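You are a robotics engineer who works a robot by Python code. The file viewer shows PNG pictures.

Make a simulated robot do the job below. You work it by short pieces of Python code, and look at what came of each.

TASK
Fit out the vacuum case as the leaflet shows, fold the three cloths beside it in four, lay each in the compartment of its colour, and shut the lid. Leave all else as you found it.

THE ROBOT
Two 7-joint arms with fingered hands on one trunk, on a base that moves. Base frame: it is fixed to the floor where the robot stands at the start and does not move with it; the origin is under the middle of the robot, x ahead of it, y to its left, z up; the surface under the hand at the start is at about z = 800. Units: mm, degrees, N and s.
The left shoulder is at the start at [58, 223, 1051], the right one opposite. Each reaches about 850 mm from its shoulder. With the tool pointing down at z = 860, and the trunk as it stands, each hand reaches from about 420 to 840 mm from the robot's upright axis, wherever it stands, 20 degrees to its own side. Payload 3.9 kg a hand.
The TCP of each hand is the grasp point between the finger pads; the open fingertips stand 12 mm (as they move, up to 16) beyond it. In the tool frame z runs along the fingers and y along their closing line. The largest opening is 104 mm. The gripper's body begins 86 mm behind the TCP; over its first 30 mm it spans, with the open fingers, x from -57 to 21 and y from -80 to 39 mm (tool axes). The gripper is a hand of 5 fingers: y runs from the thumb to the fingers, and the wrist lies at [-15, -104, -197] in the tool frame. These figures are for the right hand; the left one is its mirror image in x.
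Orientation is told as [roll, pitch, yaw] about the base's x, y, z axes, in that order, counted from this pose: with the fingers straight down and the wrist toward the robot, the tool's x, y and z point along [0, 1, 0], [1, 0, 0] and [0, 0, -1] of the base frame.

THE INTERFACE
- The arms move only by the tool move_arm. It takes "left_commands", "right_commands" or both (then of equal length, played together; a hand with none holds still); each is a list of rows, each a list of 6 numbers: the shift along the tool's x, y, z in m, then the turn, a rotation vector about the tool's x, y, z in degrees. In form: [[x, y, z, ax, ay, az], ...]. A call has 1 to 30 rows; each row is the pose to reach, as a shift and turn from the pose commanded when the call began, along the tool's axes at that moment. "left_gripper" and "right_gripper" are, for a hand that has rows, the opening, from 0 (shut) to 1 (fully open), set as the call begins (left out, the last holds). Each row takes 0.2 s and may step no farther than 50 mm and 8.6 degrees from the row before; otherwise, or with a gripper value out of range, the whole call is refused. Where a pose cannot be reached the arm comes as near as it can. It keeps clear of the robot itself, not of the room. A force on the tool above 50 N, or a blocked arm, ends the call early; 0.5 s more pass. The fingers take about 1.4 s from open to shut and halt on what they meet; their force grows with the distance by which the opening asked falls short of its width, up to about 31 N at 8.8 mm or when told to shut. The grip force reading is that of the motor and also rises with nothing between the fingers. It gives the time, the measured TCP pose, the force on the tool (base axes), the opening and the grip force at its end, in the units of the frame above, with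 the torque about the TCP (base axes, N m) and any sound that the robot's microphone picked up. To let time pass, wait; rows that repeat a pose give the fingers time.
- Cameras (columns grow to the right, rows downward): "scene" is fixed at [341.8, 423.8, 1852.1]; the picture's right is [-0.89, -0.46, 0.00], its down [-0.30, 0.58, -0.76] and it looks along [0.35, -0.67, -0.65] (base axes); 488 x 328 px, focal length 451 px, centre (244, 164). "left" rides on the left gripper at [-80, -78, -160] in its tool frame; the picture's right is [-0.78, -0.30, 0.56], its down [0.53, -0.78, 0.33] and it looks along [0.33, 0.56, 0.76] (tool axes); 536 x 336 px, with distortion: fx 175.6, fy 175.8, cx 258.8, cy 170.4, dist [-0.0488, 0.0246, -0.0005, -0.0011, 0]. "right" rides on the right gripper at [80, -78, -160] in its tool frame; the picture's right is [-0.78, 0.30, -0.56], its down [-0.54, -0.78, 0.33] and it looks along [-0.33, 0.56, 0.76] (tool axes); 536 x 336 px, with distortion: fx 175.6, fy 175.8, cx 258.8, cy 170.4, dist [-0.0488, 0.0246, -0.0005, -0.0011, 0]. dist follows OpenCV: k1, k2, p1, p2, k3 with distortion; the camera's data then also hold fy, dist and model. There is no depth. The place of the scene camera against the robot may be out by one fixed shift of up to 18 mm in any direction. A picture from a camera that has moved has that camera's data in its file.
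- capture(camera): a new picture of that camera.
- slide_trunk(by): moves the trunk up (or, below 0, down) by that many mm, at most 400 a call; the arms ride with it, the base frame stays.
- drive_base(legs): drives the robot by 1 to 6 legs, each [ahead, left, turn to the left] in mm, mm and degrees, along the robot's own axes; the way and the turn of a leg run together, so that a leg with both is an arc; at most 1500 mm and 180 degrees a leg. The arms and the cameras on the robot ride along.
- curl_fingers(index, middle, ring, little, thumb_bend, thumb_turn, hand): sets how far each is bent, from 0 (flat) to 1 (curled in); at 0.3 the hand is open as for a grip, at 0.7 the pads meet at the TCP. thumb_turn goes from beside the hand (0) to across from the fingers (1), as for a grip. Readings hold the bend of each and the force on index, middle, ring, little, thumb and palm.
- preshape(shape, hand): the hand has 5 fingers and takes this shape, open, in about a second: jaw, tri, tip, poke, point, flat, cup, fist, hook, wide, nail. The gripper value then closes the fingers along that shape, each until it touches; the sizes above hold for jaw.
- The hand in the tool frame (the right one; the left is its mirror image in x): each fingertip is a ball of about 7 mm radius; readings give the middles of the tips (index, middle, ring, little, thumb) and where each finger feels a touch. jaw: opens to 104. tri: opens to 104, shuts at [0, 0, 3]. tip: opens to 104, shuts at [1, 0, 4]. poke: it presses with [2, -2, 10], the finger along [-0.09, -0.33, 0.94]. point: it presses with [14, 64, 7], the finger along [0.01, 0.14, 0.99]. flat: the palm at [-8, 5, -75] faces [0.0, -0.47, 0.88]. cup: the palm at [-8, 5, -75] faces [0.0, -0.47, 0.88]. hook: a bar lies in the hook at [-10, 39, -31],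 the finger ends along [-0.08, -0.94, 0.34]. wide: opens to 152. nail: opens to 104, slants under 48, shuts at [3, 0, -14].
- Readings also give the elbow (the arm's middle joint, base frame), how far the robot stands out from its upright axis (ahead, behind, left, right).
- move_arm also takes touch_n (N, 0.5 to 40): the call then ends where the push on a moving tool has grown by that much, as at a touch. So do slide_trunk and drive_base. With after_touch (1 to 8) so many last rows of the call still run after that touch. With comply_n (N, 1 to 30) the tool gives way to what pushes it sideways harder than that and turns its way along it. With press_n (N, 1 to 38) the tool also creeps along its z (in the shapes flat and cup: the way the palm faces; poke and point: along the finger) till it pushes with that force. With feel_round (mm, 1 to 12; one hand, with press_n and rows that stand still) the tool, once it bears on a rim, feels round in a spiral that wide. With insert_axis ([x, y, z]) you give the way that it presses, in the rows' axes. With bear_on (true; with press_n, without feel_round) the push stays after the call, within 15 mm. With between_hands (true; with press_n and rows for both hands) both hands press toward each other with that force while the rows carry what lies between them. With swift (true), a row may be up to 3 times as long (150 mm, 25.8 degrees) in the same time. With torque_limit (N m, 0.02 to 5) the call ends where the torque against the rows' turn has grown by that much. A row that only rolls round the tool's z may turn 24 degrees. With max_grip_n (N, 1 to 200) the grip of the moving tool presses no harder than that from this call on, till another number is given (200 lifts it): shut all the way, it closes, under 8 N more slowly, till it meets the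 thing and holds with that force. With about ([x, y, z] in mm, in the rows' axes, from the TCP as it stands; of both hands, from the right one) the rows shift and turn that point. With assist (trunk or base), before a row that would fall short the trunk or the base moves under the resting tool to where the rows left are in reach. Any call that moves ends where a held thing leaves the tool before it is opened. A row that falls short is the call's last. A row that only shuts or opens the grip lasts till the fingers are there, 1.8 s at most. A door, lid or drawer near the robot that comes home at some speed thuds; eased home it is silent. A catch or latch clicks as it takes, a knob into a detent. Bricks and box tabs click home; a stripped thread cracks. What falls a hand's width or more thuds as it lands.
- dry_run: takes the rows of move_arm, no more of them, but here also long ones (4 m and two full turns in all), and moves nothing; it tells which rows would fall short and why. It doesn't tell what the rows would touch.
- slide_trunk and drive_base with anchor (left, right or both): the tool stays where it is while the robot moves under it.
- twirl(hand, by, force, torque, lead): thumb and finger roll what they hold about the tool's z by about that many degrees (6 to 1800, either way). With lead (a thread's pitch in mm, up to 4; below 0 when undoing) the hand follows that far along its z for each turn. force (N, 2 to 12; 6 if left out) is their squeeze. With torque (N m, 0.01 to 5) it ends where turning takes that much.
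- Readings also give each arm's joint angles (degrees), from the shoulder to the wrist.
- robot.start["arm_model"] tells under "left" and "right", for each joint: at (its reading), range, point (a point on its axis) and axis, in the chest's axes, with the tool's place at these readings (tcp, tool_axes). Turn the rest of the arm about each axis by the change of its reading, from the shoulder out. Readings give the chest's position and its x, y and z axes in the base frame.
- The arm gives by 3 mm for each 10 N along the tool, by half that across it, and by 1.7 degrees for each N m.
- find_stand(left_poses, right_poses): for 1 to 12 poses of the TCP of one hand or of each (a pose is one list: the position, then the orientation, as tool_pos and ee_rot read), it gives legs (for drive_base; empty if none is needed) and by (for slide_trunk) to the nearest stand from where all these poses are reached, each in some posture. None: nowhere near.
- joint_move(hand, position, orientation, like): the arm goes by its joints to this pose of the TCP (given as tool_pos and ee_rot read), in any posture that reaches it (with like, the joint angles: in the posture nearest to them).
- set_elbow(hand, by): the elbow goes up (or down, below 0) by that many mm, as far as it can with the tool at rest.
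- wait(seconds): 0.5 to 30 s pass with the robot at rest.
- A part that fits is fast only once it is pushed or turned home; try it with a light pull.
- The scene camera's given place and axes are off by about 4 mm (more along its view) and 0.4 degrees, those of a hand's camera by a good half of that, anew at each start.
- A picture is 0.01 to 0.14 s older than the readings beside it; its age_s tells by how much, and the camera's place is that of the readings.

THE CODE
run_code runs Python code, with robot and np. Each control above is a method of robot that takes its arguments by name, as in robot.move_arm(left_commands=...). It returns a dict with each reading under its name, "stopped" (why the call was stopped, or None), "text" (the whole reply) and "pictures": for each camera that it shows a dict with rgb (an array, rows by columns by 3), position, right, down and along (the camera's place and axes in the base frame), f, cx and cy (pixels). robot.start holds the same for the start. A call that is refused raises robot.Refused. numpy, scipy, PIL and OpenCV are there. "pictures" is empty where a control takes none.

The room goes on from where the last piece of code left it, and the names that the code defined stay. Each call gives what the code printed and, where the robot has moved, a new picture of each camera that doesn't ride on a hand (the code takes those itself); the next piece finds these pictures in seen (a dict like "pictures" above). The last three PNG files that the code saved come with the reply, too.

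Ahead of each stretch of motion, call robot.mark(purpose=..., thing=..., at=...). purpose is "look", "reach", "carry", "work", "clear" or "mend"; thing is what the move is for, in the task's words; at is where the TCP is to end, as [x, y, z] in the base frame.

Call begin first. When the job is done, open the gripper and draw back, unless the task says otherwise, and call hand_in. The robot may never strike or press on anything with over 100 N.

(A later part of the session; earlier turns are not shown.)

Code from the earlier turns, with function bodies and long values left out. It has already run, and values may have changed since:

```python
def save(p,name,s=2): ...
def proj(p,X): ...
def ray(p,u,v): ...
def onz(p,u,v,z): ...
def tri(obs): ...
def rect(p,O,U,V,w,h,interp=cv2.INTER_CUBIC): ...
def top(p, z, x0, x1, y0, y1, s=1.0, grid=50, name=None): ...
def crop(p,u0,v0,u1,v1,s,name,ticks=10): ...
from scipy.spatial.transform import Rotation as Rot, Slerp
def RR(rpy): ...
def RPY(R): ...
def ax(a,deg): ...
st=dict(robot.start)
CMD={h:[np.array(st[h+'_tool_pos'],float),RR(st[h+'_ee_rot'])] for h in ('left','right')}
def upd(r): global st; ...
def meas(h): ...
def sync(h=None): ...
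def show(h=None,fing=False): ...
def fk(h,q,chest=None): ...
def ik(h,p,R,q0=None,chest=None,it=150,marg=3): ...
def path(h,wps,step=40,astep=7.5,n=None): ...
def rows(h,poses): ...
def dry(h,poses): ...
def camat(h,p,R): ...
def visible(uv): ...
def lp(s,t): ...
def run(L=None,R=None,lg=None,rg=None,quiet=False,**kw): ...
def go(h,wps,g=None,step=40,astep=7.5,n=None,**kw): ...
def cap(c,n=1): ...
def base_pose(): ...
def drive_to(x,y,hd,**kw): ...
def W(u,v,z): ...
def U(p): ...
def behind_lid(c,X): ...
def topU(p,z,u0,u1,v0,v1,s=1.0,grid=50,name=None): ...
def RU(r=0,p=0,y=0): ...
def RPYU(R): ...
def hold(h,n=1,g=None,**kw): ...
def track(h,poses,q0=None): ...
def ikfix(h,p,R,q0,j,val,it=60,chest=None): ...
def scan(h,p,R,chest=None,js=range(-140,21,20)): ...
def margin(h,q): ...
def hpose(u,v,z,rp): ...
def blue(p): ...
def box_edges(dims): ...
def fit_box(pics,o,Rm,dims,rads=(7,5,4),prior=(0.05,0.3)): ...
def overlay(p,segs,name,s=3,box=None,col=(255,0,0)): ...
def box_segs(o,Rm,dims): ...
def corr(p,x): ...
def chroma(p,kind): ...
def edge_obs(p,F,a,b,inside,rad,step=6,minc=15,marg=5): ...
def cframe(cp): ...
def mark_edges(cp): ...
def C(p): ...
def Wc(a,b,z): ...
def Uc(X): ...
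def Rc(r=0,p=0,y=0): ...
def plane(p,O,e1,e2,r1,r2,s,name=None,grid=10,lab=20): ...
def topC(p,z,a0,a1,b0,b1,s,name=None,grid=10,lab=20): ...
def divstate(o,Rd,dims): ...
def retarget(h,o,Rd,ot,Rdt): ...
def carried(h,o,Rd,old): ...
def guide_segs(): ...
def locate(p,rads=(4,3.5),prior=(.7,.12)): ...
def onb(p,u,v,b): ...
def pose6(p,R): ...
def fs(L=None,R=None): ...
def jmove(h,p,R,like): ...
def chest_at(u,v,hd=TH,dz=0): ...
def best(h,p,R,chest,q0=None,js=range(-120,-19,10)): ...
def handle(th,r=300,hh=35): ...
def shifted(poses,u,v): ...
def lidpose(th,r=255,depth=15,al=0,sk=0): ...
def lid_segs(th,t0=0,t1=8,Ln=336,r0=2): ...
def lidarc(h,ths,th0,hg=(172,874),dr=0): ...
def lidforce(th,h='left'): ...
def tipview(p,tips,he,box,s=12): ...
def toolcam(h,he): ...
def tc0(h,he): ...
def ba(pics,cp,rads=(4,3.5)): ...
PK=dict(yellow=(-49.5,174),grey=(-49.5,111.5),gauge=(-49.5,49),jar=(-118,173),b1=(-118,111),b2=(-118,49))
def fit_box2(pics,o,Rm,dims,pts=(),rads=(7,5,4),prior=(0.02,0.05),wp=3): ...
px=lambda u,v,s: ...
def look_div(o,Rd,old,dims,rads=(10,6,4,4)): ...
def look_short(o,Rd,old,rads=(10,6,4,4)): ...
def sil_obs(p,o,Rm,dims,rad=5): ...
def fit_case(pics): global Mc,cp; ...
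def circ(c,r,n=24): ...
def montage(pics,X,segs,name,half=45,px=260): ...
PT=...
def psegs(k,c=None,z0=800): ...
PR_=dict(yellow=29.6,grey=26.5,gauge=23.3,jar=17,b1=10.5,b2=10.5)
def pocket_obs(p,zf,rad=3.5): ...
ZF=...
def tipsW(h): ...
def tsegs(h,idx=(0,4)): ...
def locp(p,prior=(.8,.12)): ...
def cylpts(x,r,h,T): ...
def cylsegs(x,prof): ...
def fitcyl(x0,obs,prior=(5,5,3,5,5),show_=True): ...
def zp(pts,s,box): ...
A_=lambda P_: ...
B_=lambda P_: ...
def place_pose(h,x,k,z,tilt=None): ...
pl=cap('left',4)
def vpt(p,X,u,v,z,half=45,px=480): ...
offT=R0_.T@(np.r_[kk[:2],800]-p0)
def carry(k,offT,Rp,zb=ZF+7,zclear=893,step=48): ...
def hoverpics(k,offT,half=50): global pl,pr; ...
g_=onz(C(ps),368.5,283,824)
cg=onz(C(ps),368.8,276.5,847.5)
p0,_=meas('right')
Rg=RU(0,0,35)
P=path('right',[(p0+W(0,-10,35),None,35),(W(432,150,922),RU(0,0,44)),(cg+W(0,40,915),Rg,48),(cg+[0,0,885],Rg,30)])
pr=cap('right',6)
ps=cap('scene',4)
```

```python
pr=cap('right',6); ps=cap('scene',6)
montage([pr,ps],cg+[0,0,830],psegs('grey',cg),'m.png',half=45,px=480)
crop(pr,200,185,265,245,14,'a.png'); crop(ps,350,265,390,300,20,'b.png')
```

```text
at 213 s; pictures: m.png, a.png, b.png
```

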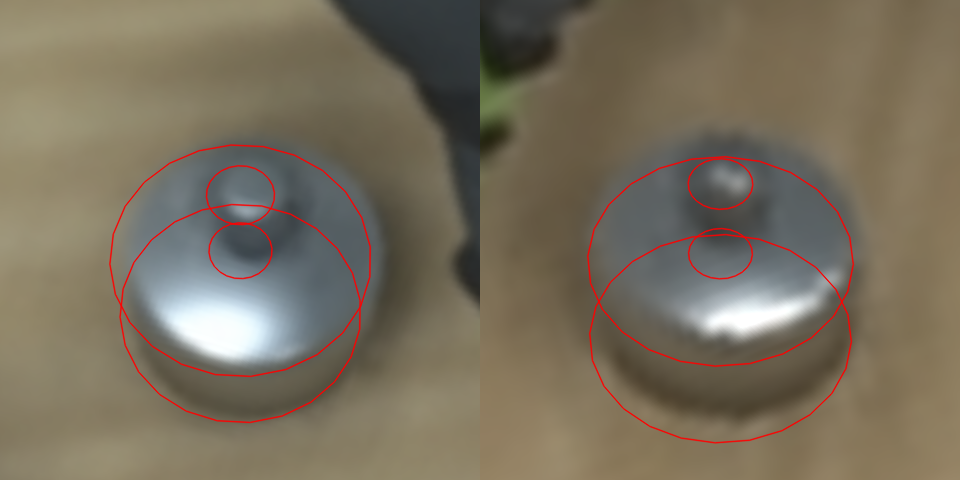

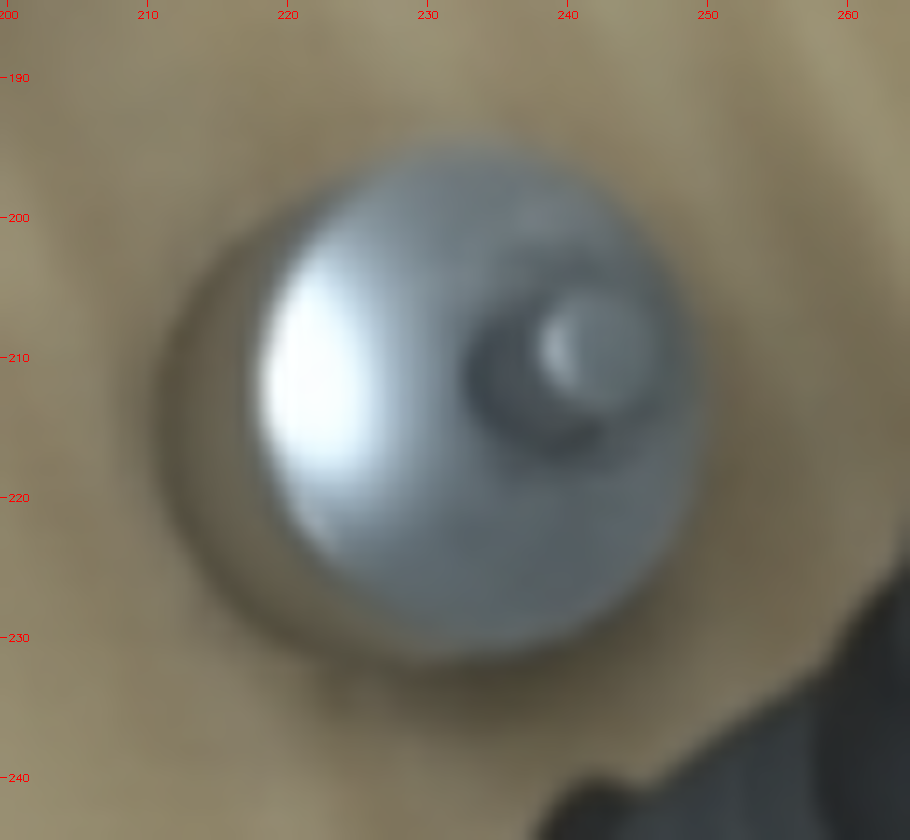

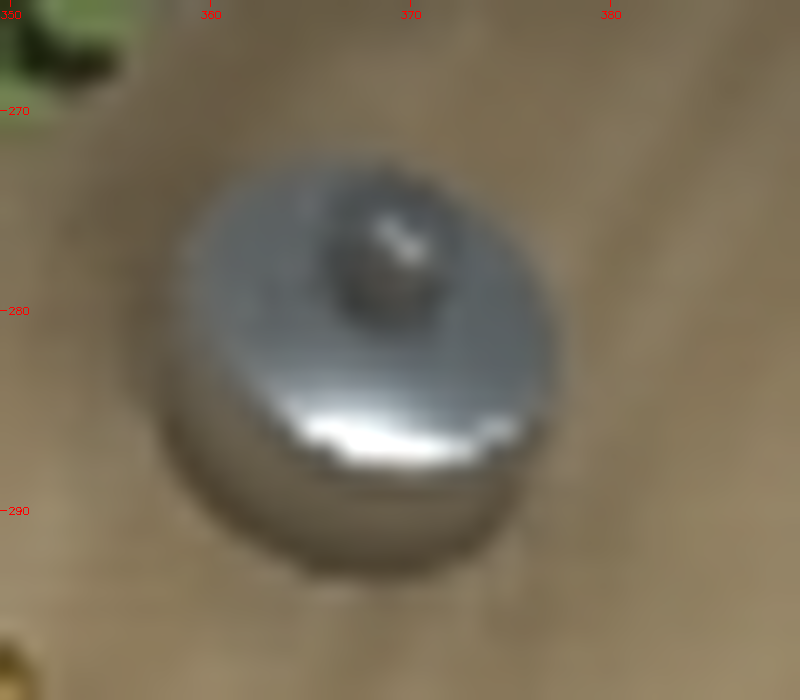

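```python
K,rs=tri([(C(pr),241.8,209.3),(C(ps),369.6,275.3)]); print(U(K),rs)
k1=onz(C(pr),241.8,209.3,847); k2=onz(C(pr),233.3,213,825); print(U(k1),U(k2))
cg=(k1+k2)/2; cg[2]=0
sync('right')
go('right',[(cg-Rg[:,0]*0.9+[0,0,862],Rg,20),(cg-Rg[:,0]*0.9+[0,0,845],Rg,9)],g=0.24); show('right',True)
pr=cap('right',6); ps=cap('scene',4)
montage([pr,ps],cg+[0,0,835],psegs('grey',cg)+tsegs('right'),'m.png',half=40,px=480); crop(pr,215,160,305,235,10,'a.png')
pm,Rm=meas('right'); print(Rm.T@(cg+[0,0,842]-pm))
```

```text
[ 434.68847563 -302.49346961  850.5       ] [0.7 0.7]
[ 436.01386198 -302.56681489  847.        ] [ 434.17807629 -303.24936205  825.        ]
right [388.6, -362.0, 844.1] [0.0, -0.1, 27.1] F [-0.2, -0.3, -0.4] T [0.02, -0.01, 0.01] open 30.0 grip 0.1 q [92.2, 74.6, -84.0, 97.6, 97.1, -53.4, -15.2]
  t 216.6 stopped None base [-80.3, 68.8, -7.8] chest [-62.9, 67.3, 1063.2]
  >> right joints allow a turn about the tool's z of: [180.0, -150.0] | stops so far: 1
right [388.6, -362.0, 844.1] [0.0, -0.1, 27.1] F [-0.2, -0.3, -0.4] T [0.02, -0.01, 0.01] open 30.0 grip 0.1 q [92.2, 74.6, -84.0, 97.6, 97.1, -53.4, -15.2]
   tips [[0.7, 21.6, 4.6], [-9.7, -3.8, -46.7], [-24.1, -7.4, -56.4], [-37.3, -7.9, -61.5], [0.3, -23.1, 3.0]] ff [0.1, 0.0, 0.0, 0.0, 0.0, 0.0] bend [0.58, 0.93, 0.95, 0.96, 0.59, 1.0]
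  t 216.6 stopped None base [-80.3, 68.8, -7.8] chest [-62.9, 67.3, 1063.2]
[ 0.64358578 -0.97267587  2.09830556]
at 217 s; pictures: scene, m.png, a.png
```

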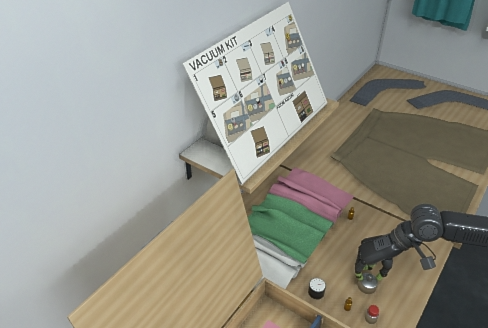

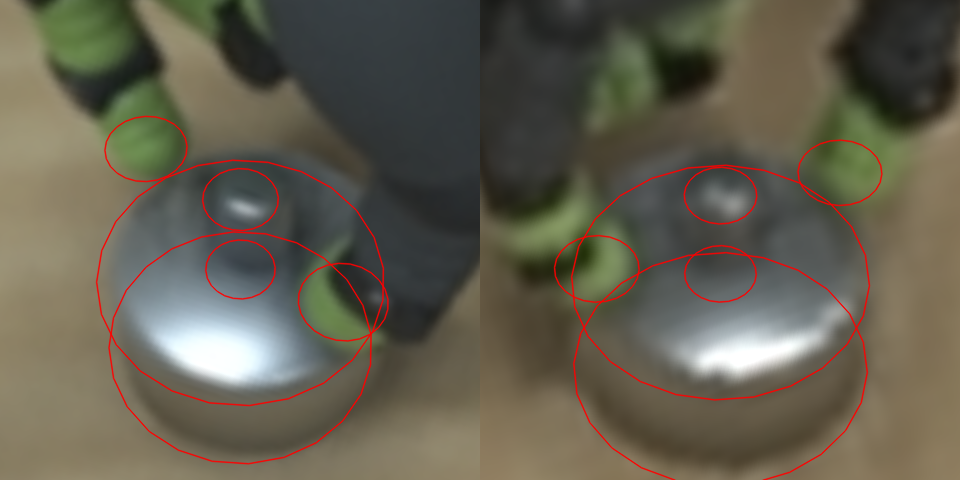

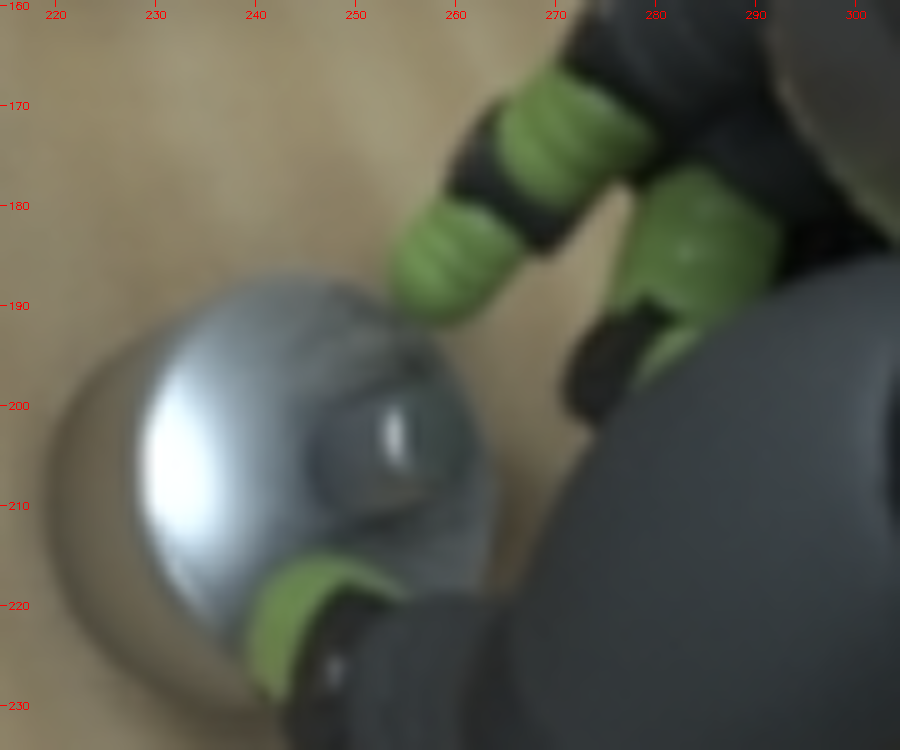

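```python
hold('right',1,g=0,max_grip_n=9); show('right',True); print(st['right_touch'])
p0,R0_=meas('right'); offT=R0_.T@(cg+[0,0,800]-p0)
robot.mark(purpose='carry',thing='grey part',at=Wc(*PK['grey'],852).round(1).tolist())
p0=CMD['right'][0].copy()
go('right',[(p0+[0,0,8],None,8),(p0+[0,0,24],None,16)]); show('right',True); print(st['right_touch'])
pr=cap('right',4); ps=cap('scene',4)
pm,Rm=meas('right'); c=pm+Rm@offT
montage([pr,ps],c+[0,0,30],psegs('grey',c,c[2]),'m.png',half=45,px=480)
```

```text
right [388.5, -362.2, 843.8] [0.1, -0.1, 27.1] F [-0.1, 0.0, 0.3] T [0.03, 0.01, -0.03] open 10.2 grip 8.8 q [92.2, 74.6, -84.0, 97.6, 97.1, -53.3, -15.1]
  t 218.0 stopped None base [-80.3, 68.8, -7.8] chest [-62.8, 67.2, 1063.1]
  >> right joints allow a turn about the tool's z of: [180.0, -150.0] | stops so far: 1
right [388.5, -362.2, 843.8] [0.1, -0.1, 27.1] F [-0.1, 0.0, 0.3] T [0.03, 0.01, -0.03] open 10.2 grip 8.8 q [92.2, 74.6, -84.0, 97.6, 97.1, -53.3, -15.1]
   tips [[1.0, 9.1, 4.0], [-9.0, -2.9, -49.2], [-24.3, -6.7, -58.3], [-35.7, -8.3, -64.2], [-0.1, -12.2, 2.1]] ff [8.0, 0.0, 0.1, 0.0, 8.0, 0.1] bend [0.68, 0.94, 0.97, 0.98, 0.66, 1.0]
  t 218.0 stopped None base [-80.3, 68.8, -7.8] chest [-62.8, 67.2, 1063.1]
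[[0.7, 5.1, 3.5], None, None, None, [0.7, -7.2, 3.0]]
right [389.0, -361.8, 867.5] [0.1, -0.1, 27.1] F [-0.3, 0.4, -0.5] T [0.01, 0.0, 0.04] open 9.0 grip 9.2 q [96.7, 74.8, -85.2, 97.8, 98.4, -56.3, -14.5]
  t 218.9 stopped None base [-80.3, 68.8, -7.8] chest [-62.9, 67.2, 1063.2]
  >> right joints allow a turn about the tool's z of: [190.0, -150.0] | stops so far: 1
right [389.0, -361.8, 867.5] [0.1, -0.1, 27.1] F [-0.3, 0.4, -0.5] T [0.01, 0.0, 0.04] open 9.0 grip 9.2 q [96.7, 74.8, -85.2, 97.8, 98.4, -56.3, -14.5]
   tips [[2.4, 9.9, 3.2], [-9.6, -2.7, -57.9], [-25.6, -4.8, -65.3], [-37.4, -7.0, -69.6], [-0.4, -12.0, 3.1]] ff [7.9, 0.0, 0.0, 0.0, 7.9, 0.0] bend [0.68, 1.0, 1.0, 1.0, 0.66, 1.0]
  t 218.9 stopped None base [-80.3, 68.8, -7.8] chest [-62.9, 67.2, 1063.2]
[[1.2, 5.3, 3.8], None, None, None, [0.1, -5.4, 2.8]]
at 219 s; pictures: scene, m.png
```

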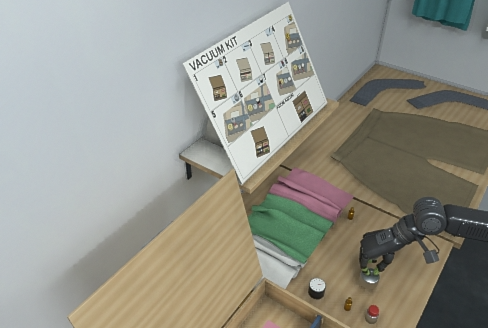

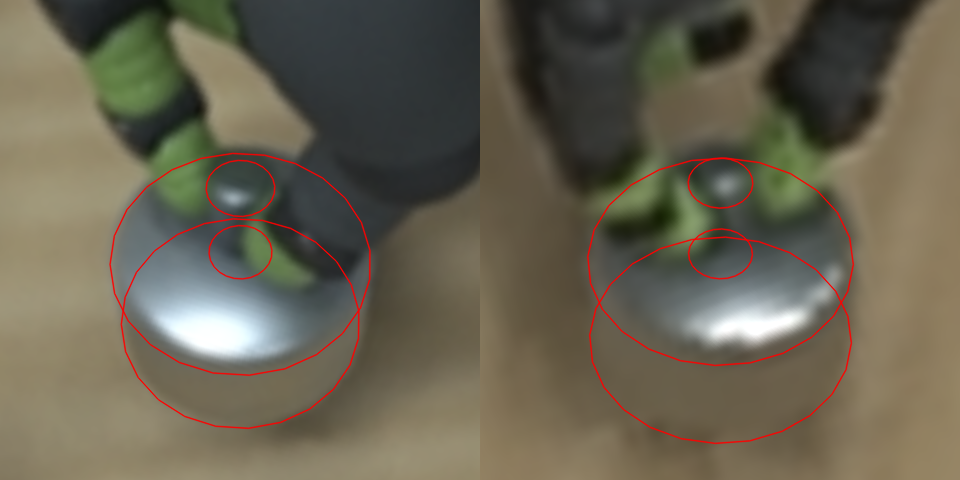

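```python
carry('grey',offT,RU(0,0,45),step=36)
c=hoverpics('grey',offT)
```

```text
21 every row is in reach
right fingertips at the last pose, as 
right [458.4, 144.4, 872.1] [0.0, 0.0, 37.0] F [-0.9, 0.1, -1.1] T [0.02, 0.01, 0.02] open 7.6 grip 8.9 q [102.1, 4.8, -91.1, 84.2, 69.7, -59.5, 40.8]
  t 224.3 stopped None base [-80.3, 68.8, -7.8] chest [-63.8, 69.9, 1062.9]
  >> right joints allow a turn about the tool's z of: [90.0, -80.0] | stops so far: 1
right [458.4, 144.4, 872.1] [0.0, 0.0, 37.0] F [-0.9, 0.1, -1.1] T [0.02, 0.01, 0.02] open 7.6 grip 8.9 q [102.1, 4.8, -91.1, 84.2, 69.7, -59.5, 40.8]
   tips [[2.4, 9.9, 3.2], [-8.8, -2.3, -59.2], [-25.0, -4.4, -66.8], [-37.1, -5.9, -70.1], [0.4, -12.7, 3.1]] ff [8.0, 0.0, 0.0, 0.0, 8.0, 0.0] bend [0.68, 1.0, 1.0, 1.0, 0.67, 1.0]
  t 224.3 stopped None base [-80.3, 68.8, -7.8] chest [-63.8, 69.9, 1062.9]
[[0.7, 4.3, 3.9], None, None, None, [1.0, -6.1, 3.0]]
locp right 83 [-2.2   1.93  2.23 -0.19 -0.09 -0.32 -0.28]
locate left 85 [-0.28  0.07  0.73 -0.07 -0.11 -0.08]
bottom [-51.  109.3 828.3] [-50.  110.4]
at 224 s; pictures: scene, m.png, m0.png
```

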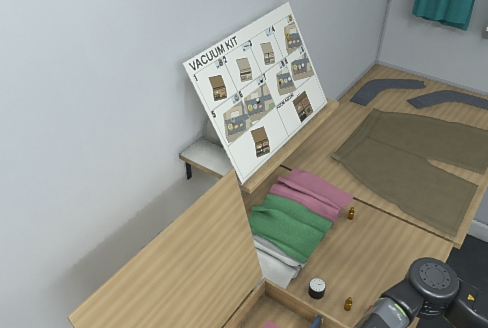

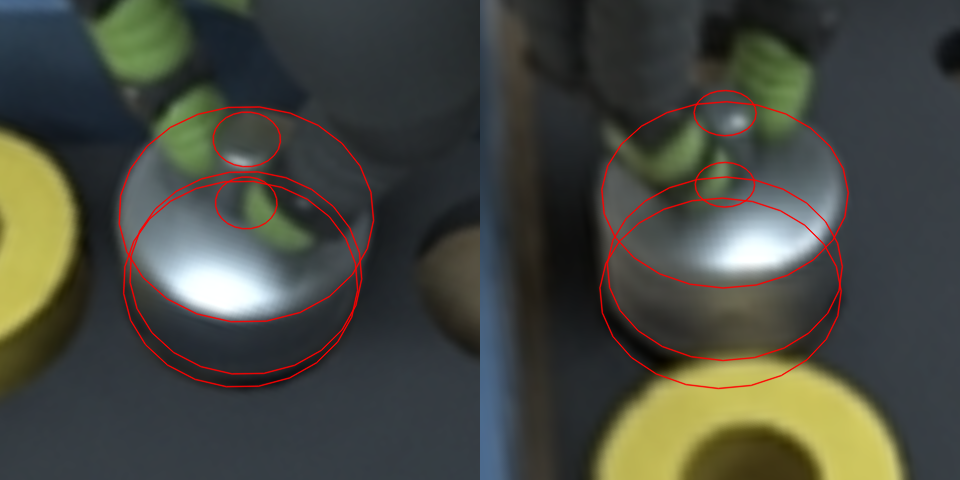

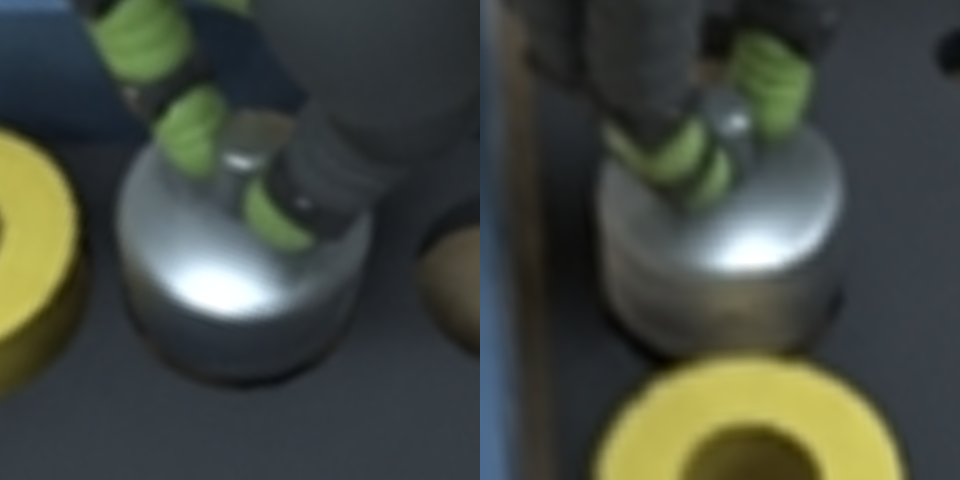

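```python
def lower(k,offT,da=0,db=0,zend=803.5,tn=3):
    p0,R0_=CMD['right']; pm,Rm=meas('right'); zb=(pm+Rm@offT)[2]
    d=Wc(da,db,0)-Wc(0,0,0); d[2]=0
    go('right',[(p0+d-[0,0,2],None,5),(p0+d-[0,0,zb-zend],None,5)],touch_n=tn)
    pm,Rm=meas('right'); print('bottom z',(pm+Rm@offT)[2])
    global pr,pl
    pr=cap('right',4); pl=cap('left',4); locp(pr); locate(pl)
    c=Wc(*PK[k],807); montage([pr,pl],Wc(*PK[k],830),psegs(k,c,807)[24:]+circ(Wc(*PK[k],ZF),PR_[k]),'m.png',half=50,px=480)
lower('grey',offT,0,0.8)
```

```text
right [458.7, 147.3, 853.4] [0.0, 0.0, 37.0] F [0.1, -0.2, -0.2] T [0.01, 0.02, -0.02] open 7.4 grip 9.3 q [100.8, 4.4, -93.0, 84.0, 68.1, -57.6, 41.9]
  t 226.2 stopped stopped in row 6 (right hand): the force on the tool changed by as much as was asked; the commanded pose now lies on the row's line, as far along as the tool got base [-80.3, 68.8, -7.8] chest [-63.7, 69.9, 1062.4]
  >> right joints allow a turn about the tool's z of: [90.0, -80.0] | stops so far: 1 | stopped in row 6 (right hand): the force on the tool changed by as much as was asked; the commanded pose now lies on the row's line, as far along as the tool got
bottom z 809.60015577445
locp right 83 [-1.37  1.73  1.71 -0.16 -0.06 -0.4  -0.2 ]
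locate left 85 [-0.25 -0.02  0.82 -0.08 -0.11 -0.09]
at 226 s; pictures: scene, m.png
```

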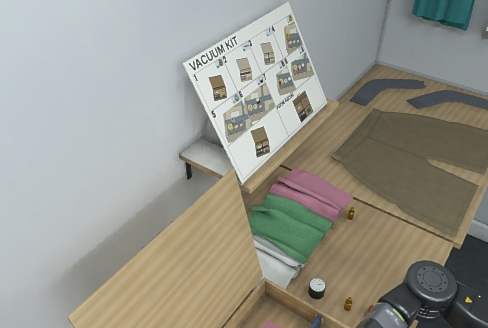

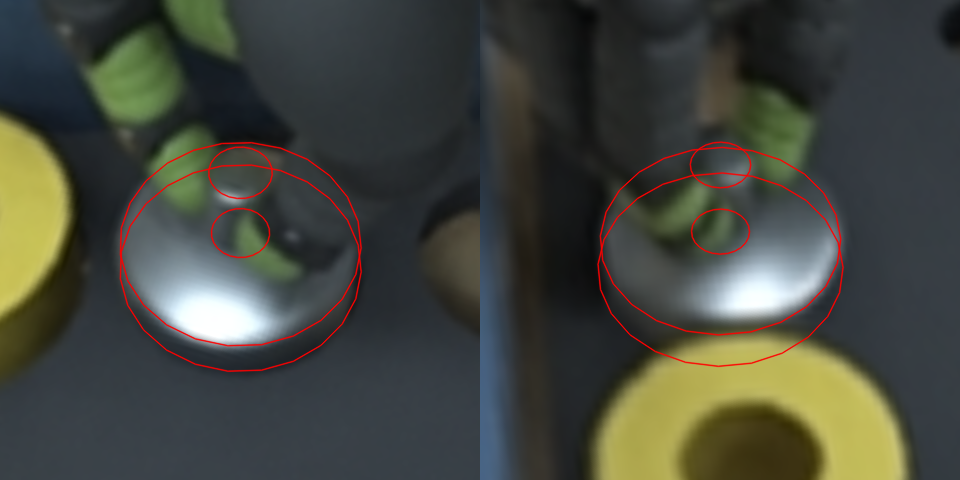

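```python
def release(k,g,rise):
    sync('right'); p0,R0_=meas('right')
    robot.mark(purpose='clear',thing=k,at=(p0+[0,0,rise]).round(1).tolist())
    hold('right',1,g=g,quiet=True)
    go('right',[(p0+[0,0,18],None,18),(p0+[0,0,rise],None,30)],quiet=True)
def goto_part(k,thing,Rg,g,zg,zh=880):
    cg=W(*PT[k][0],0); robot.mark(purpose='reach',thing=thing,at=(cg+[0,0,zg]).round(1).tolist())
    p0,Ra=CMD['right']; d=cg-p0; d[2]=0; dn=d/np.linalg.norm(d)
    rv=Rot.from_matrix(Rg@Ra.T).as_rotvec(); Ri=lambda f: Rot.from_rotvec(rv*f).as_matrix()@Ra
    P=path('right',[(np.r_[p0[:2],915]+dn*40,Ri(.1),48),(cg+[0,0,912]-dn*40,Ri(.92),48),(cg+[0,0,zh],Rg,30)])
    t=dry('right',P); assert t.startswith('every row'),t
    run(R=P,rg=g)
    global pr,ps,pl
    pr=cap('right',6); ps=cap('scene',4); pl=cap('left',4)
    montage([pr,ps],cg+[0,0,825],psegs(k,cg),'m.png',half=45,px=480); save(pl,'l.png',2)
    return cg
pm,Rm=meas('right'); cc=C(pr); o=Rm.T@(cc['position']-pm); d=Rm.T@ray(cc,275,199); print('DIP',o+d*(-9-o[0])/d[0])
release('grey part',0.2,50)
Rg=RU(0,0,35)
cg=goto_part('gauge','gauge',Rg,0.58,829.5,zh=870)
```

```text
DIP [ -9.           2.81846114 -18.10612253]
  >> right joints allow a turn about the tool's z of: [90.0, -80.0] | stops so far: 1
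  >> right joints allow a turn about the tool's z of: [80.0, -80.0] | stops so far: 1
right [505.1, -281.8, 869.7] [0.0, 0.2, 27.0] F [0.1, -0.9, 0.2] T [0.02, -0.02, 0.02] open 61.6 grip 0.0 q [97.3, 51.2, -85.0, 79.9, 92.7, -56.6, -7.7]
  t 232.2 stopped None base [-80.3, 68.8, -7.8] chest [-63.2, 66.2, 1063.1]
  >> right joints allow a turn about the tool's z of: [160.0, -60.0] | stops so far: 1
at 232 s; pictures: scene, m.png, l.png
```

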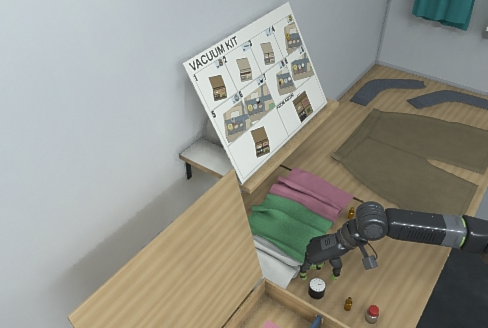

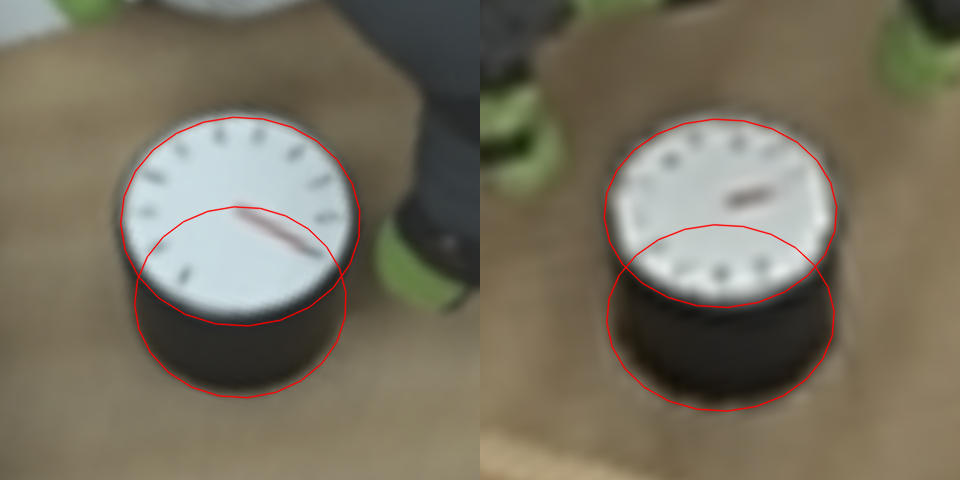

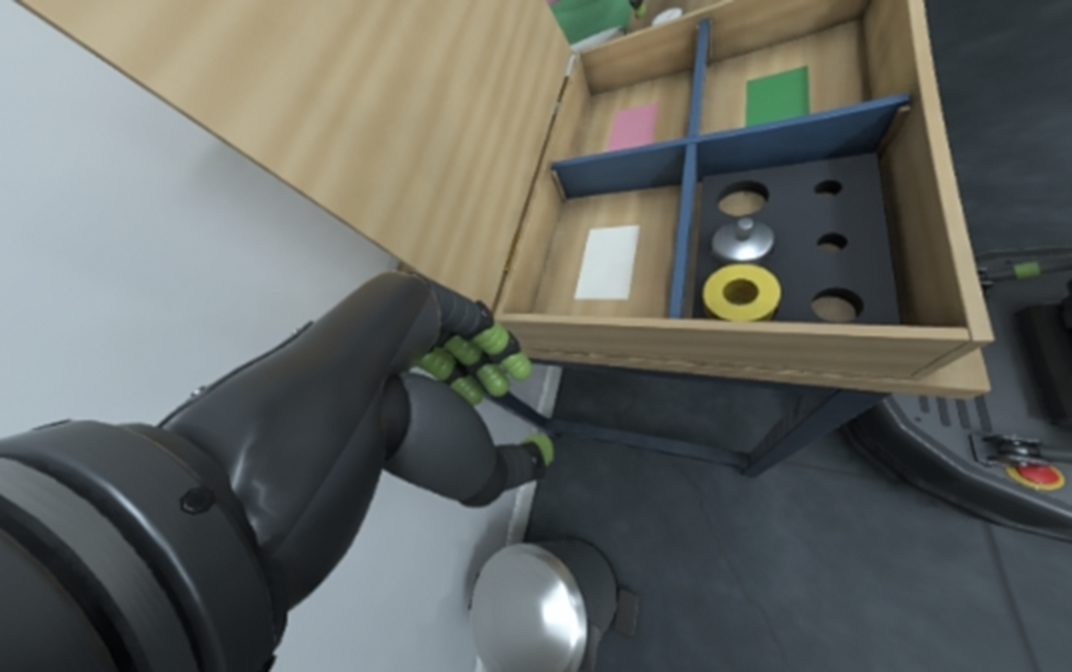

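```python
k1=vpt(pr,cg+[0,0,825],238,215,834); print(U(k1)); cg=np.r_[k1[:2],0]*0.7+cg*0.3
def grip(cg,Rg,zg,fn,g=None,mid=None):
    p=cg-Rg[:,0]*0.7+Rg[:,1]*0.6+[0,0,zg]
    go('right',[(p+[0,0,mid or 14],Rg,22),(p,Rg,14)],g=g,quiet=True)
    hold('right',1,g=0,max_grip_n=fn,quiet=True); show('right',True); print(st['right_touch'])
    p0,R0_=meas('right'); return R0_.T@(cg+[0,0,800]-p0)
offT=grip(cg,Rg,830,12); print(offT)
pr=cap('right',4); ps=cap('scene',4)
montage([pr,ps],cg+[0,0,825],psegs('gauge',cg),'m.png',half=45,px=480)
```

```text
[ 538.84907379 -206.69574028  834.        ]
  >> right joints allow a turn about the tool's z of: [160.0, -60.0] | stops so far: 1
  >> right joints allow a turn about the tool's z of: [160.0, -60.0] | stops so far: 1
right [504.5, -283.5, 827.7] [0.0, 0.3, 26.9] F [-0.5, 0.0, -0.2] T [0.04, -0.02, 0.02] open 36.0 grip 12.3 q [92.7, 51.0, -85.3, 79.4, 91.0, -52.3, -8.4]
   tips [[-0.3, 23.8, 3.7], [-8.7, -3.0, -53.3], [-24.7, -7.0, -62.5], [-36.2, -8.2, -67.2], [-0.3, -28.1, 2.9]] ff [11.3, 0.0, 0.0, 0.0, 11.2, 0.1] bend [0.56, 0.97, 0.99, 1.0, 0.55, 1.0]
  t 235.2 stopped None base [-80.3, 68.8, -7.8] chest [-63.2, 66.1, 1063.1]
[[0.8, 20.2, 3.3], None, None, None, [0.4, -22.8, 3.8]]
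[ 2.11433828  0.3683371  27.69845108]
at 235 s; pictures: scene, m.png
```

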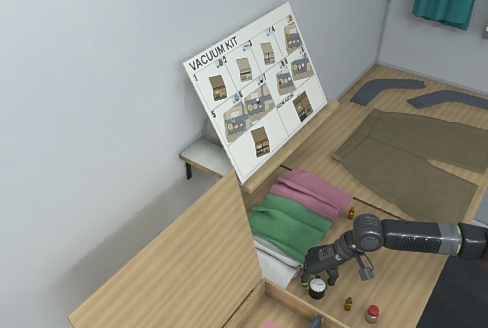

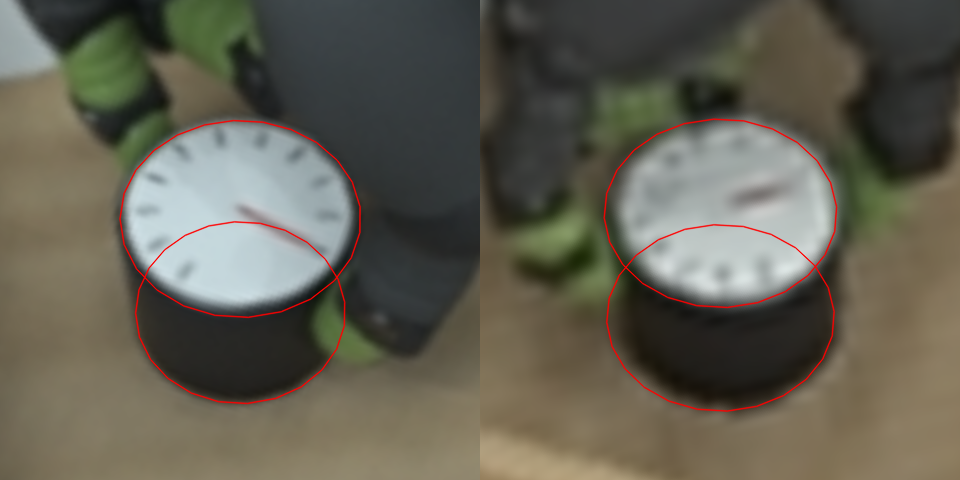

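```python
offT=np.array([1.2,-1.2,27.7]); sync('right')
robot.mark(purpose='carry',thing='gauge',at=Wc(*PK['gauge'],835).round(1).tolist())
p0=CMD['right'][0].copy()
def carry(k,offT,Rp,zb=ZF+7,zclear=893,step=40):
    p0,Ra=CMD['right']; tgt=Wc(*PK[k],zb)-Rp@offT; zt=zclear+(tgt[2]-zb)
    d=tgt-p0; d[2]=0; dn=d/np.linalg.norm(d)
    rv=Rot.from_matrix(Rp@Ra.T).as_rotvec(); Ri=lambda f: Rot.from_rotvec(rv*f).as_matrix()@Ra
    wps=[(p0+[0,0,12],Ra,12),(np.r_[p0[:2],zt-20]+dn*6,Ri(.04),32),(np.r_[p0[:2],zt]+dn*35,Ri(.14),step),(np.r_[tgt[:2],zt]-dn*30,Ri(.96),step),(np.r_[tgt[:2],zt-18],Rp,36),(tgt,Rp,18)]
    P=path('right',wps); t=dry('right',P); print(len(P),t[:22])
    assert t.startswith('every row'),t
    run(R=P,quiet=True); show('right',True); print(st['right_touch'])
carry('gauge',offT,RU(0,0,35))
c=hoverpics('gauge',offT); save(pr,'r.png',2)
```

```text
16 every row is in reach

  >> right joints allow a turn about the tool's z of: [110.0, -110.0] | stops so far: 1
right [452.5, 85.2, 858.2] [-0.1, -0.1, 26.8] F [-0.2, 0.6, -1.1] T [0.03, 0.02, -0.02] open 36.1 grip 12.4 q [101.6, 13.4, -93.0, 94.2, 62.9, -62.8, 53.6]
   tips [[-0.3, 23.8, 3.7], [-8.8, -1.7, -58.3], [-25.1, -4.2, -66.1], [-36.6, -6.0, -69.6], [0.5, -28.2, 3.3]] ff [11.6, 0.0, 0.1, 0.0, 11.6, 0.0] bend [0.56, 1.0, 1.0, 1.0, 0.55, 1.0]
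  t 238.9 stopped None base [-80.3, 68.8, -7.8] chest [-62.6, 69.5, 1061.0]
[[0.6, 20.2, 4.3], None, None, None, [1.6, -23.4, 3.3]]
locp right 67 [-2.17  0.8   1.83 -0.18 -0.   -0.22 -0.14]
locate left 86 [ 0.75  0.51  0.32 -0.13  0.1  -0.09]
bottom [-49.2  50.3 830.5] [-49.8  47.9]
at 239 s; pictures: scene, m.png, m0.png, r.png
```

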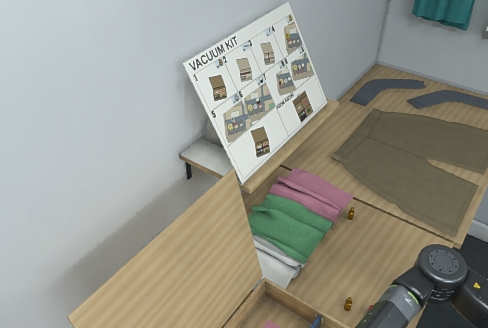

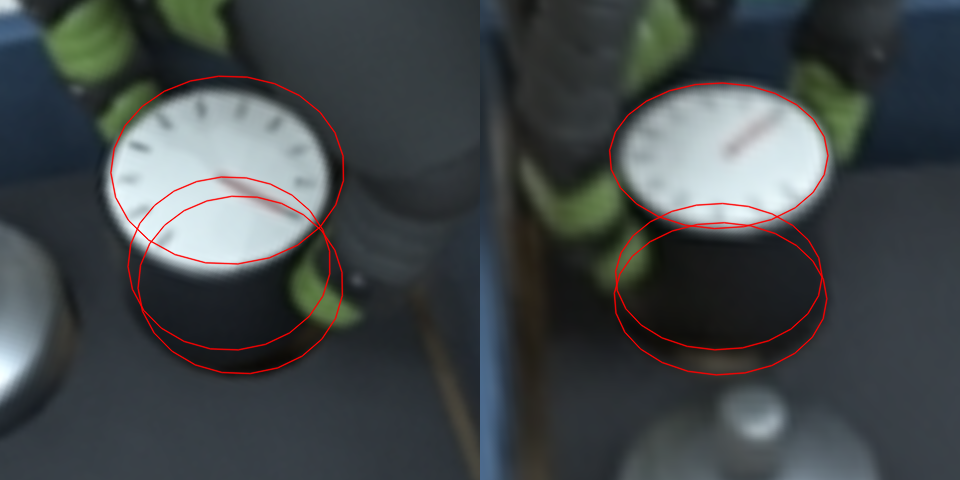

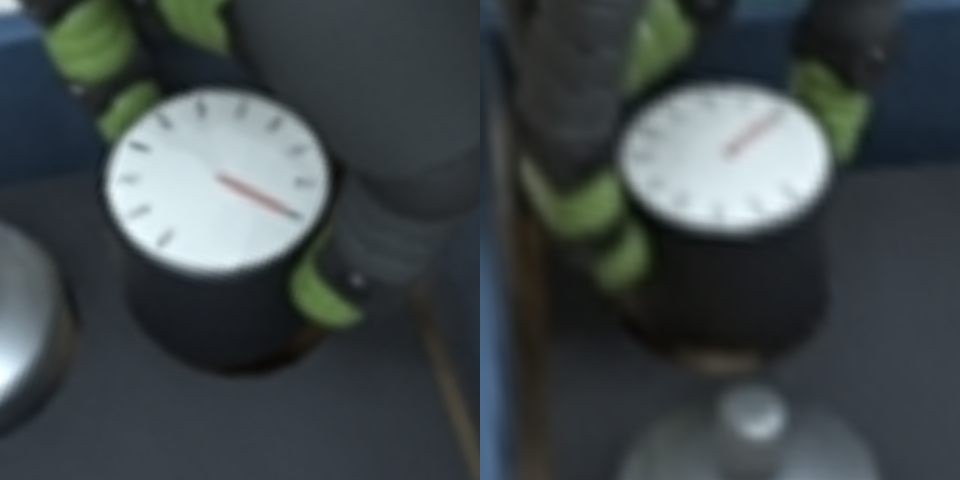

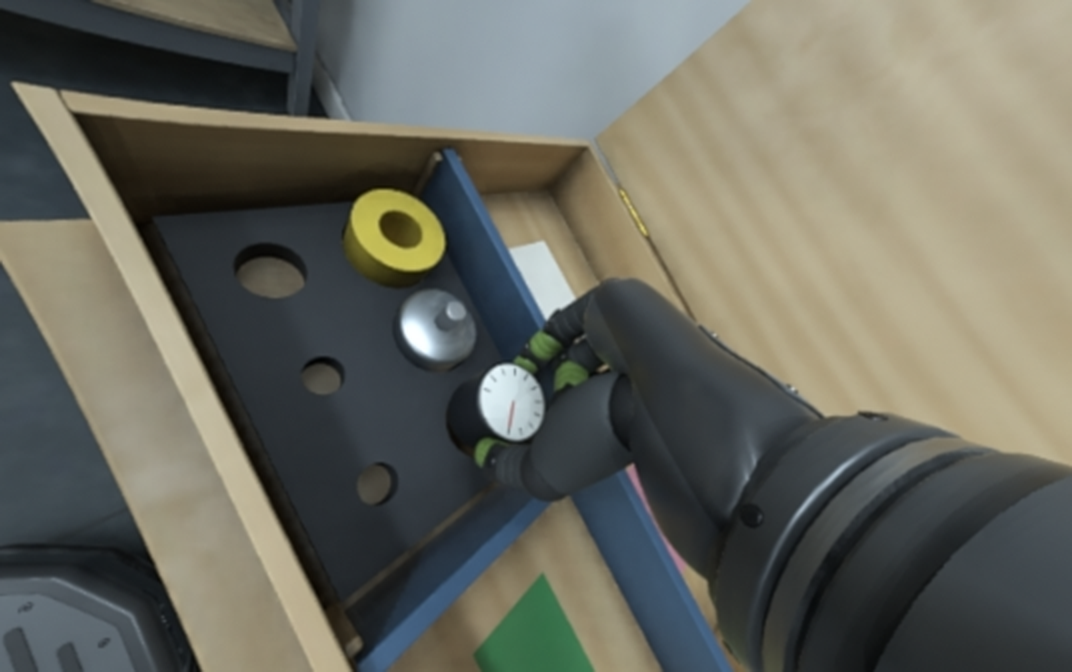

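```python
def mp(p,X,pts,half=50,px=480,x0=0):
    return np.array([proj(C(p),vpt(p,X,u-x0,v,X[2],half,px)) for u,v in pts])
X=Wc(*PK['gauge'],838)
obs=[(pr,20.8,34.5,mp(pr,X,[(106,180),(135,118),(215,88),(295,115),(329,180),(300,245),(220,274),(140,248)])),
     (pl,20.8,34.5,mp(pl,X,[(620,158),(650,105),(725,82),(800,105),(833,158),(800,214),(725,233),(650,212)],x0=480)),
     (pr,21.8,0,mp(pr,X,[(125,280),(140,322),(290,345)])),
     (pl,21.8,0,mp(pl,X,[(830,285),(725,352),(670,342),(790,335)],x0=480))]
x0=np.r_[c,0,0]; x=fitcyl(x0,obs,prior=(5,5,3,3,3)); print(x-x0,Uc(x[:3]),PK['gauge'])
montage([pr,pl],X,cylsegs(x,[(21.8,0),(20.8,34.5)])+circ(Wc(*PK['gauge'],ZF),PR_['gauge']),'m.png',half=50,px=480)
```

```text
res [ 0.   0.3 -0.1 -0.8 -0.4  0.5  0.3 -0.1  0.6  0.7  0.7  0.2 -0.3 -0.2 -0.1  0.4  0.1  0.2  0.6 -0.3 -0.4  0.  -0.6]
[-1.99432061  1.04364426 -0.22376908 -2.2706057   0.1666891 ] [-51.31174913  51.03329042 830.27212651] (np.float64(-49.75679408418209), np.float64(47.940974614655936))
at 239 s; pictures: m.png
```

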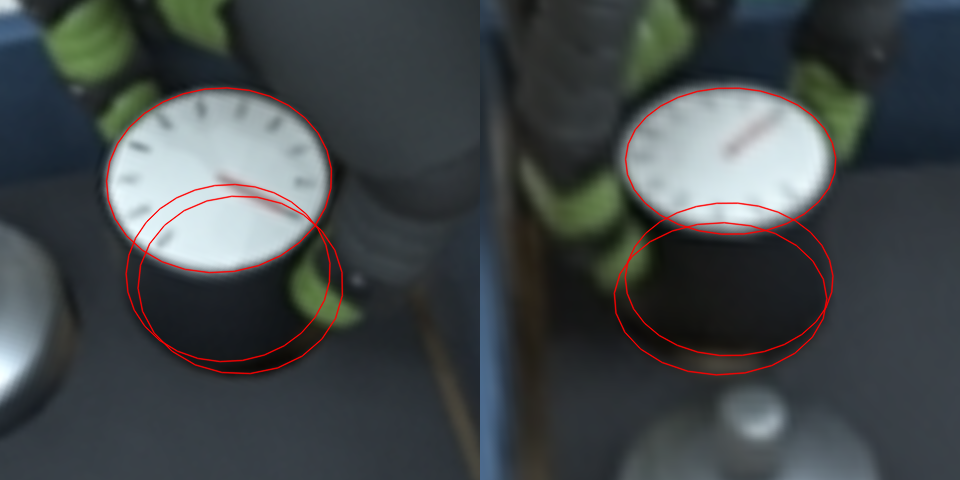

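```python
lower('gauge',offT,1.2,-3.2)
```

```text
right [454.5, 81.0, 835.7] [-0.1, -0.1, 26.8] F [-1.0, 0.2, 1.9] T [0.04, -0.04, -0.01] open 35.4 grip 12.4 q [99.9, 13.7, -94.8, 94.2, 60.6, -60.8, 54.5]
  t 240.8 stopped stopped in row 6 (right hand): the force on the tool changed by as much as was asked; the commanded pose now lies on the row's line, as far along as the tool got base [-80.3, 68.8, -7.8] chest [-62.9, 69.3, 1061.0]
  >> right joints allow a turn about the tool's z of: [110.0, -110.0] | stops so far: 1 | stopped in row 6 (right hand): the force on the tool changed by as much as was asked; the commanded pose now lies on the row's line, as far along as the tool got
bottom z 807.9958955940515
locp right 69 [-1.74  0.54  1.76 -0.22  0.04 -0.14 -0.11]
locate left 86 [ 0.81  0.36  0.39 -0.15  0.09 -0.08]
at 241 s; pictures: scene, m.png
```

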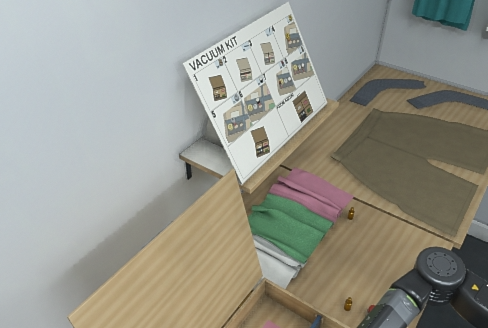

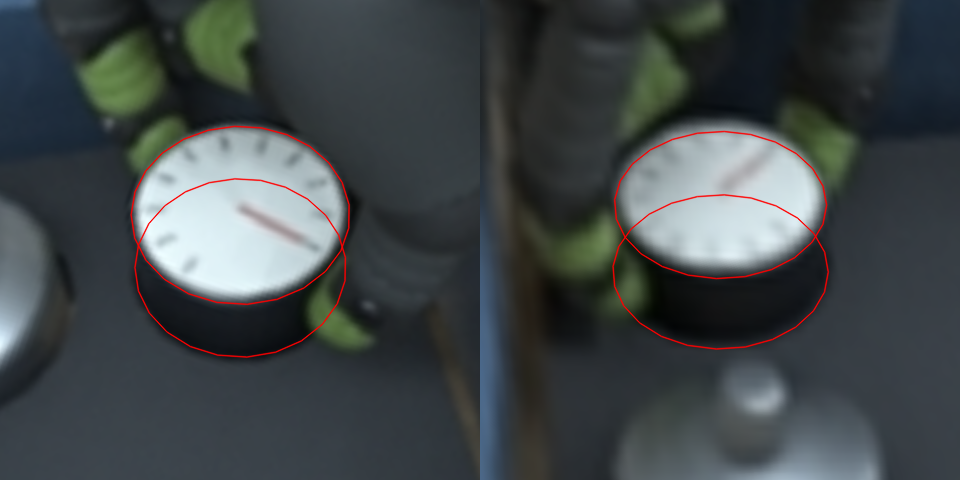

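```python
release('gauge',0.46,62)
Rg=RU(0,0,45)
cg=goto_part('jar','red-capped jar',Rg,0.42,839.5,zh=878)
```

```text
>> right joints allow a turn about the tool's z of: [110.0, -110.0] | stops so far: 1
  >> right joints allow a turn about the tool's z of: [110.0, -110.0] | stops so far: 1
right [352.2, -272.8, 878.1] [0.3, 0.0, 36.4] F [0.0, 0.0, 0.1] T [0.0, 0.0, -0.01] open 43.9 grip 0.0 q [98.4, 74.6, -85.5, 112.7, 96.0, -56.7, -7.6]
  t 247.0 stopped None base [-80.3, 68.8, -7.8] chest [-64.3, 68.4, 1061.7]
  >> right joints allow a turn about the tool's z of: [180.0, -170.0] | stops so far: 1
at 247 s; pictures: scene, m.png, l.png
```

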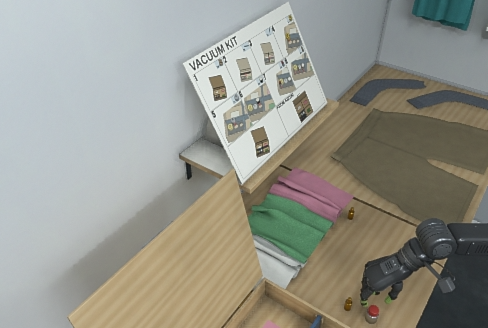

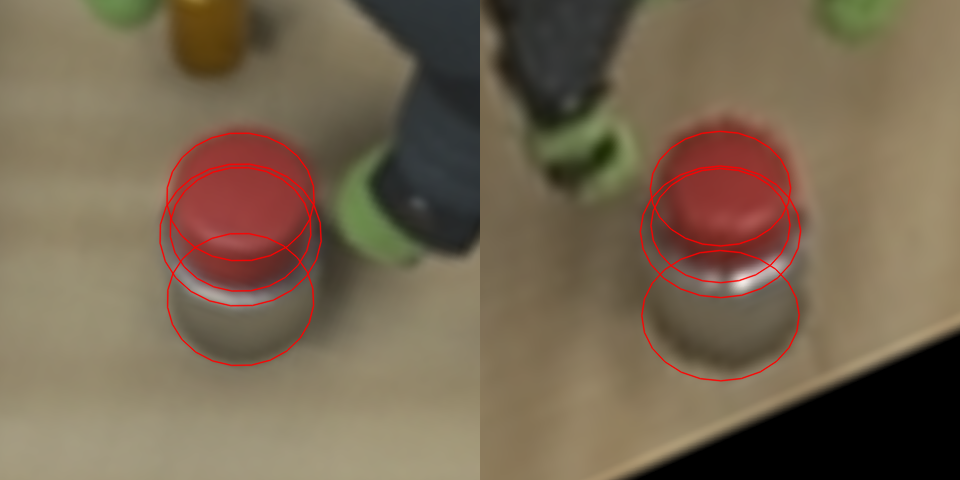

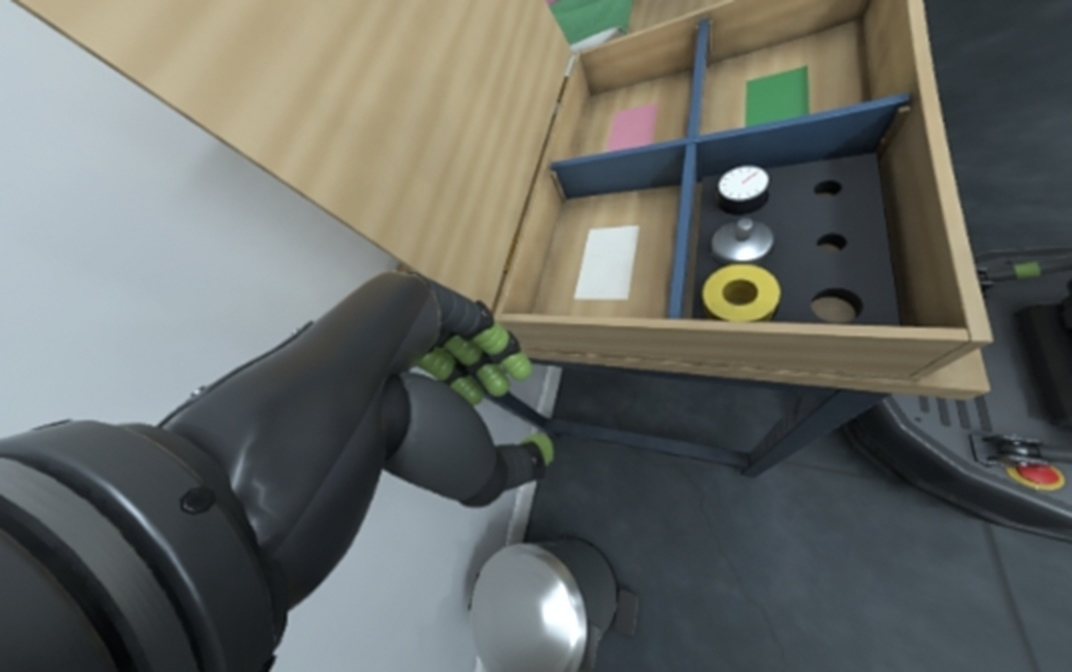

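```python
k1=vpt(pr,cg+[0,0,825],241,191,842); print(U(k1)); cg=np.r_[k1[:2],0]*0.8+cg*0.2
def grip(cg,Rg,zg,fn,g=None,mid=None):
    err=meas('right')[0]-CMD['right'][0]; print('err',err.round(1))
    p=cg-Rg[:,0]*0.7+Rg[:,1]*1.0+[0,0,zg]-err*0.7
    go('right',[(p+[0,0,mid or 14],Rg,22),(p,Rg,14)],g=g,quiet=True)
    hold('right',1,g=0,max_grip_n=fn,quiet=True); show('right',True); print(st['right_touch'])
    p0,R0_=meas('right'); o=R0_.T@(cg+[0,0,800]-p0); t=st['right_touch']; print('vision',o.round(1))
    if t[0] and t[4]: m=(np.array(t[0])+t[4])/2; o[0]=(o[0]+m[0])/2; o[1]=m[1]
    return o
offT=grip(cg,Rg,840,10); print(offT)
pr=cap('right',4); ps=cap('scene',4)
montage([pr,ps],cg+[0,0,825],psegs('jar',cg),'m.png',half=45,px=480)
```

```text
[ 388.75394646 -218.677113    842.        ]
err [-0.7 -1.2  0.1]
  >> right joints allow a turn about the tool's z of: [160.0, -170.0] | stops so far: 1
  >> right joints allow a turn about the tool's z of: [160.0, -170.0] | stops so far: 1
right [353.4, -272.6, 839.4] [0.3, 0.0, 36.4] F [-0.6, 0.1, -0.4] T [0.01, 0.04, 0.0] open 23.1 grip 10.0 q [93.8, 74.2, -87.2, 112.4, 92.7, -51.6, -8.1]
   tips [[1.8, 16.7, 3.6], [-8.5, -3.7, -52.8], [-25.2, -7.8, -60.1], [-36.8, -7.7, -67.4], [-0.7, -18.1, 2.6]] ff [8.6, 0.0, 0.0, 0.0, 8.7, 0.0] bend [0.62, 0.97, 0.99, 1.0, 0.61, 1.0]
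  t 250.2 stopped None base [-80.3, 68.8, -7.8] chest [-64.2, 68.4, 1061.7]
[[1.1, 12.0, 3.4], None, None, None, [0.8, -13.4, 2.6]]
vision [ 0.4  0.5 39.4]
[ 0.66725355 -0.7        39.40255339]
at 250 s; pictures: scene, m.png
```

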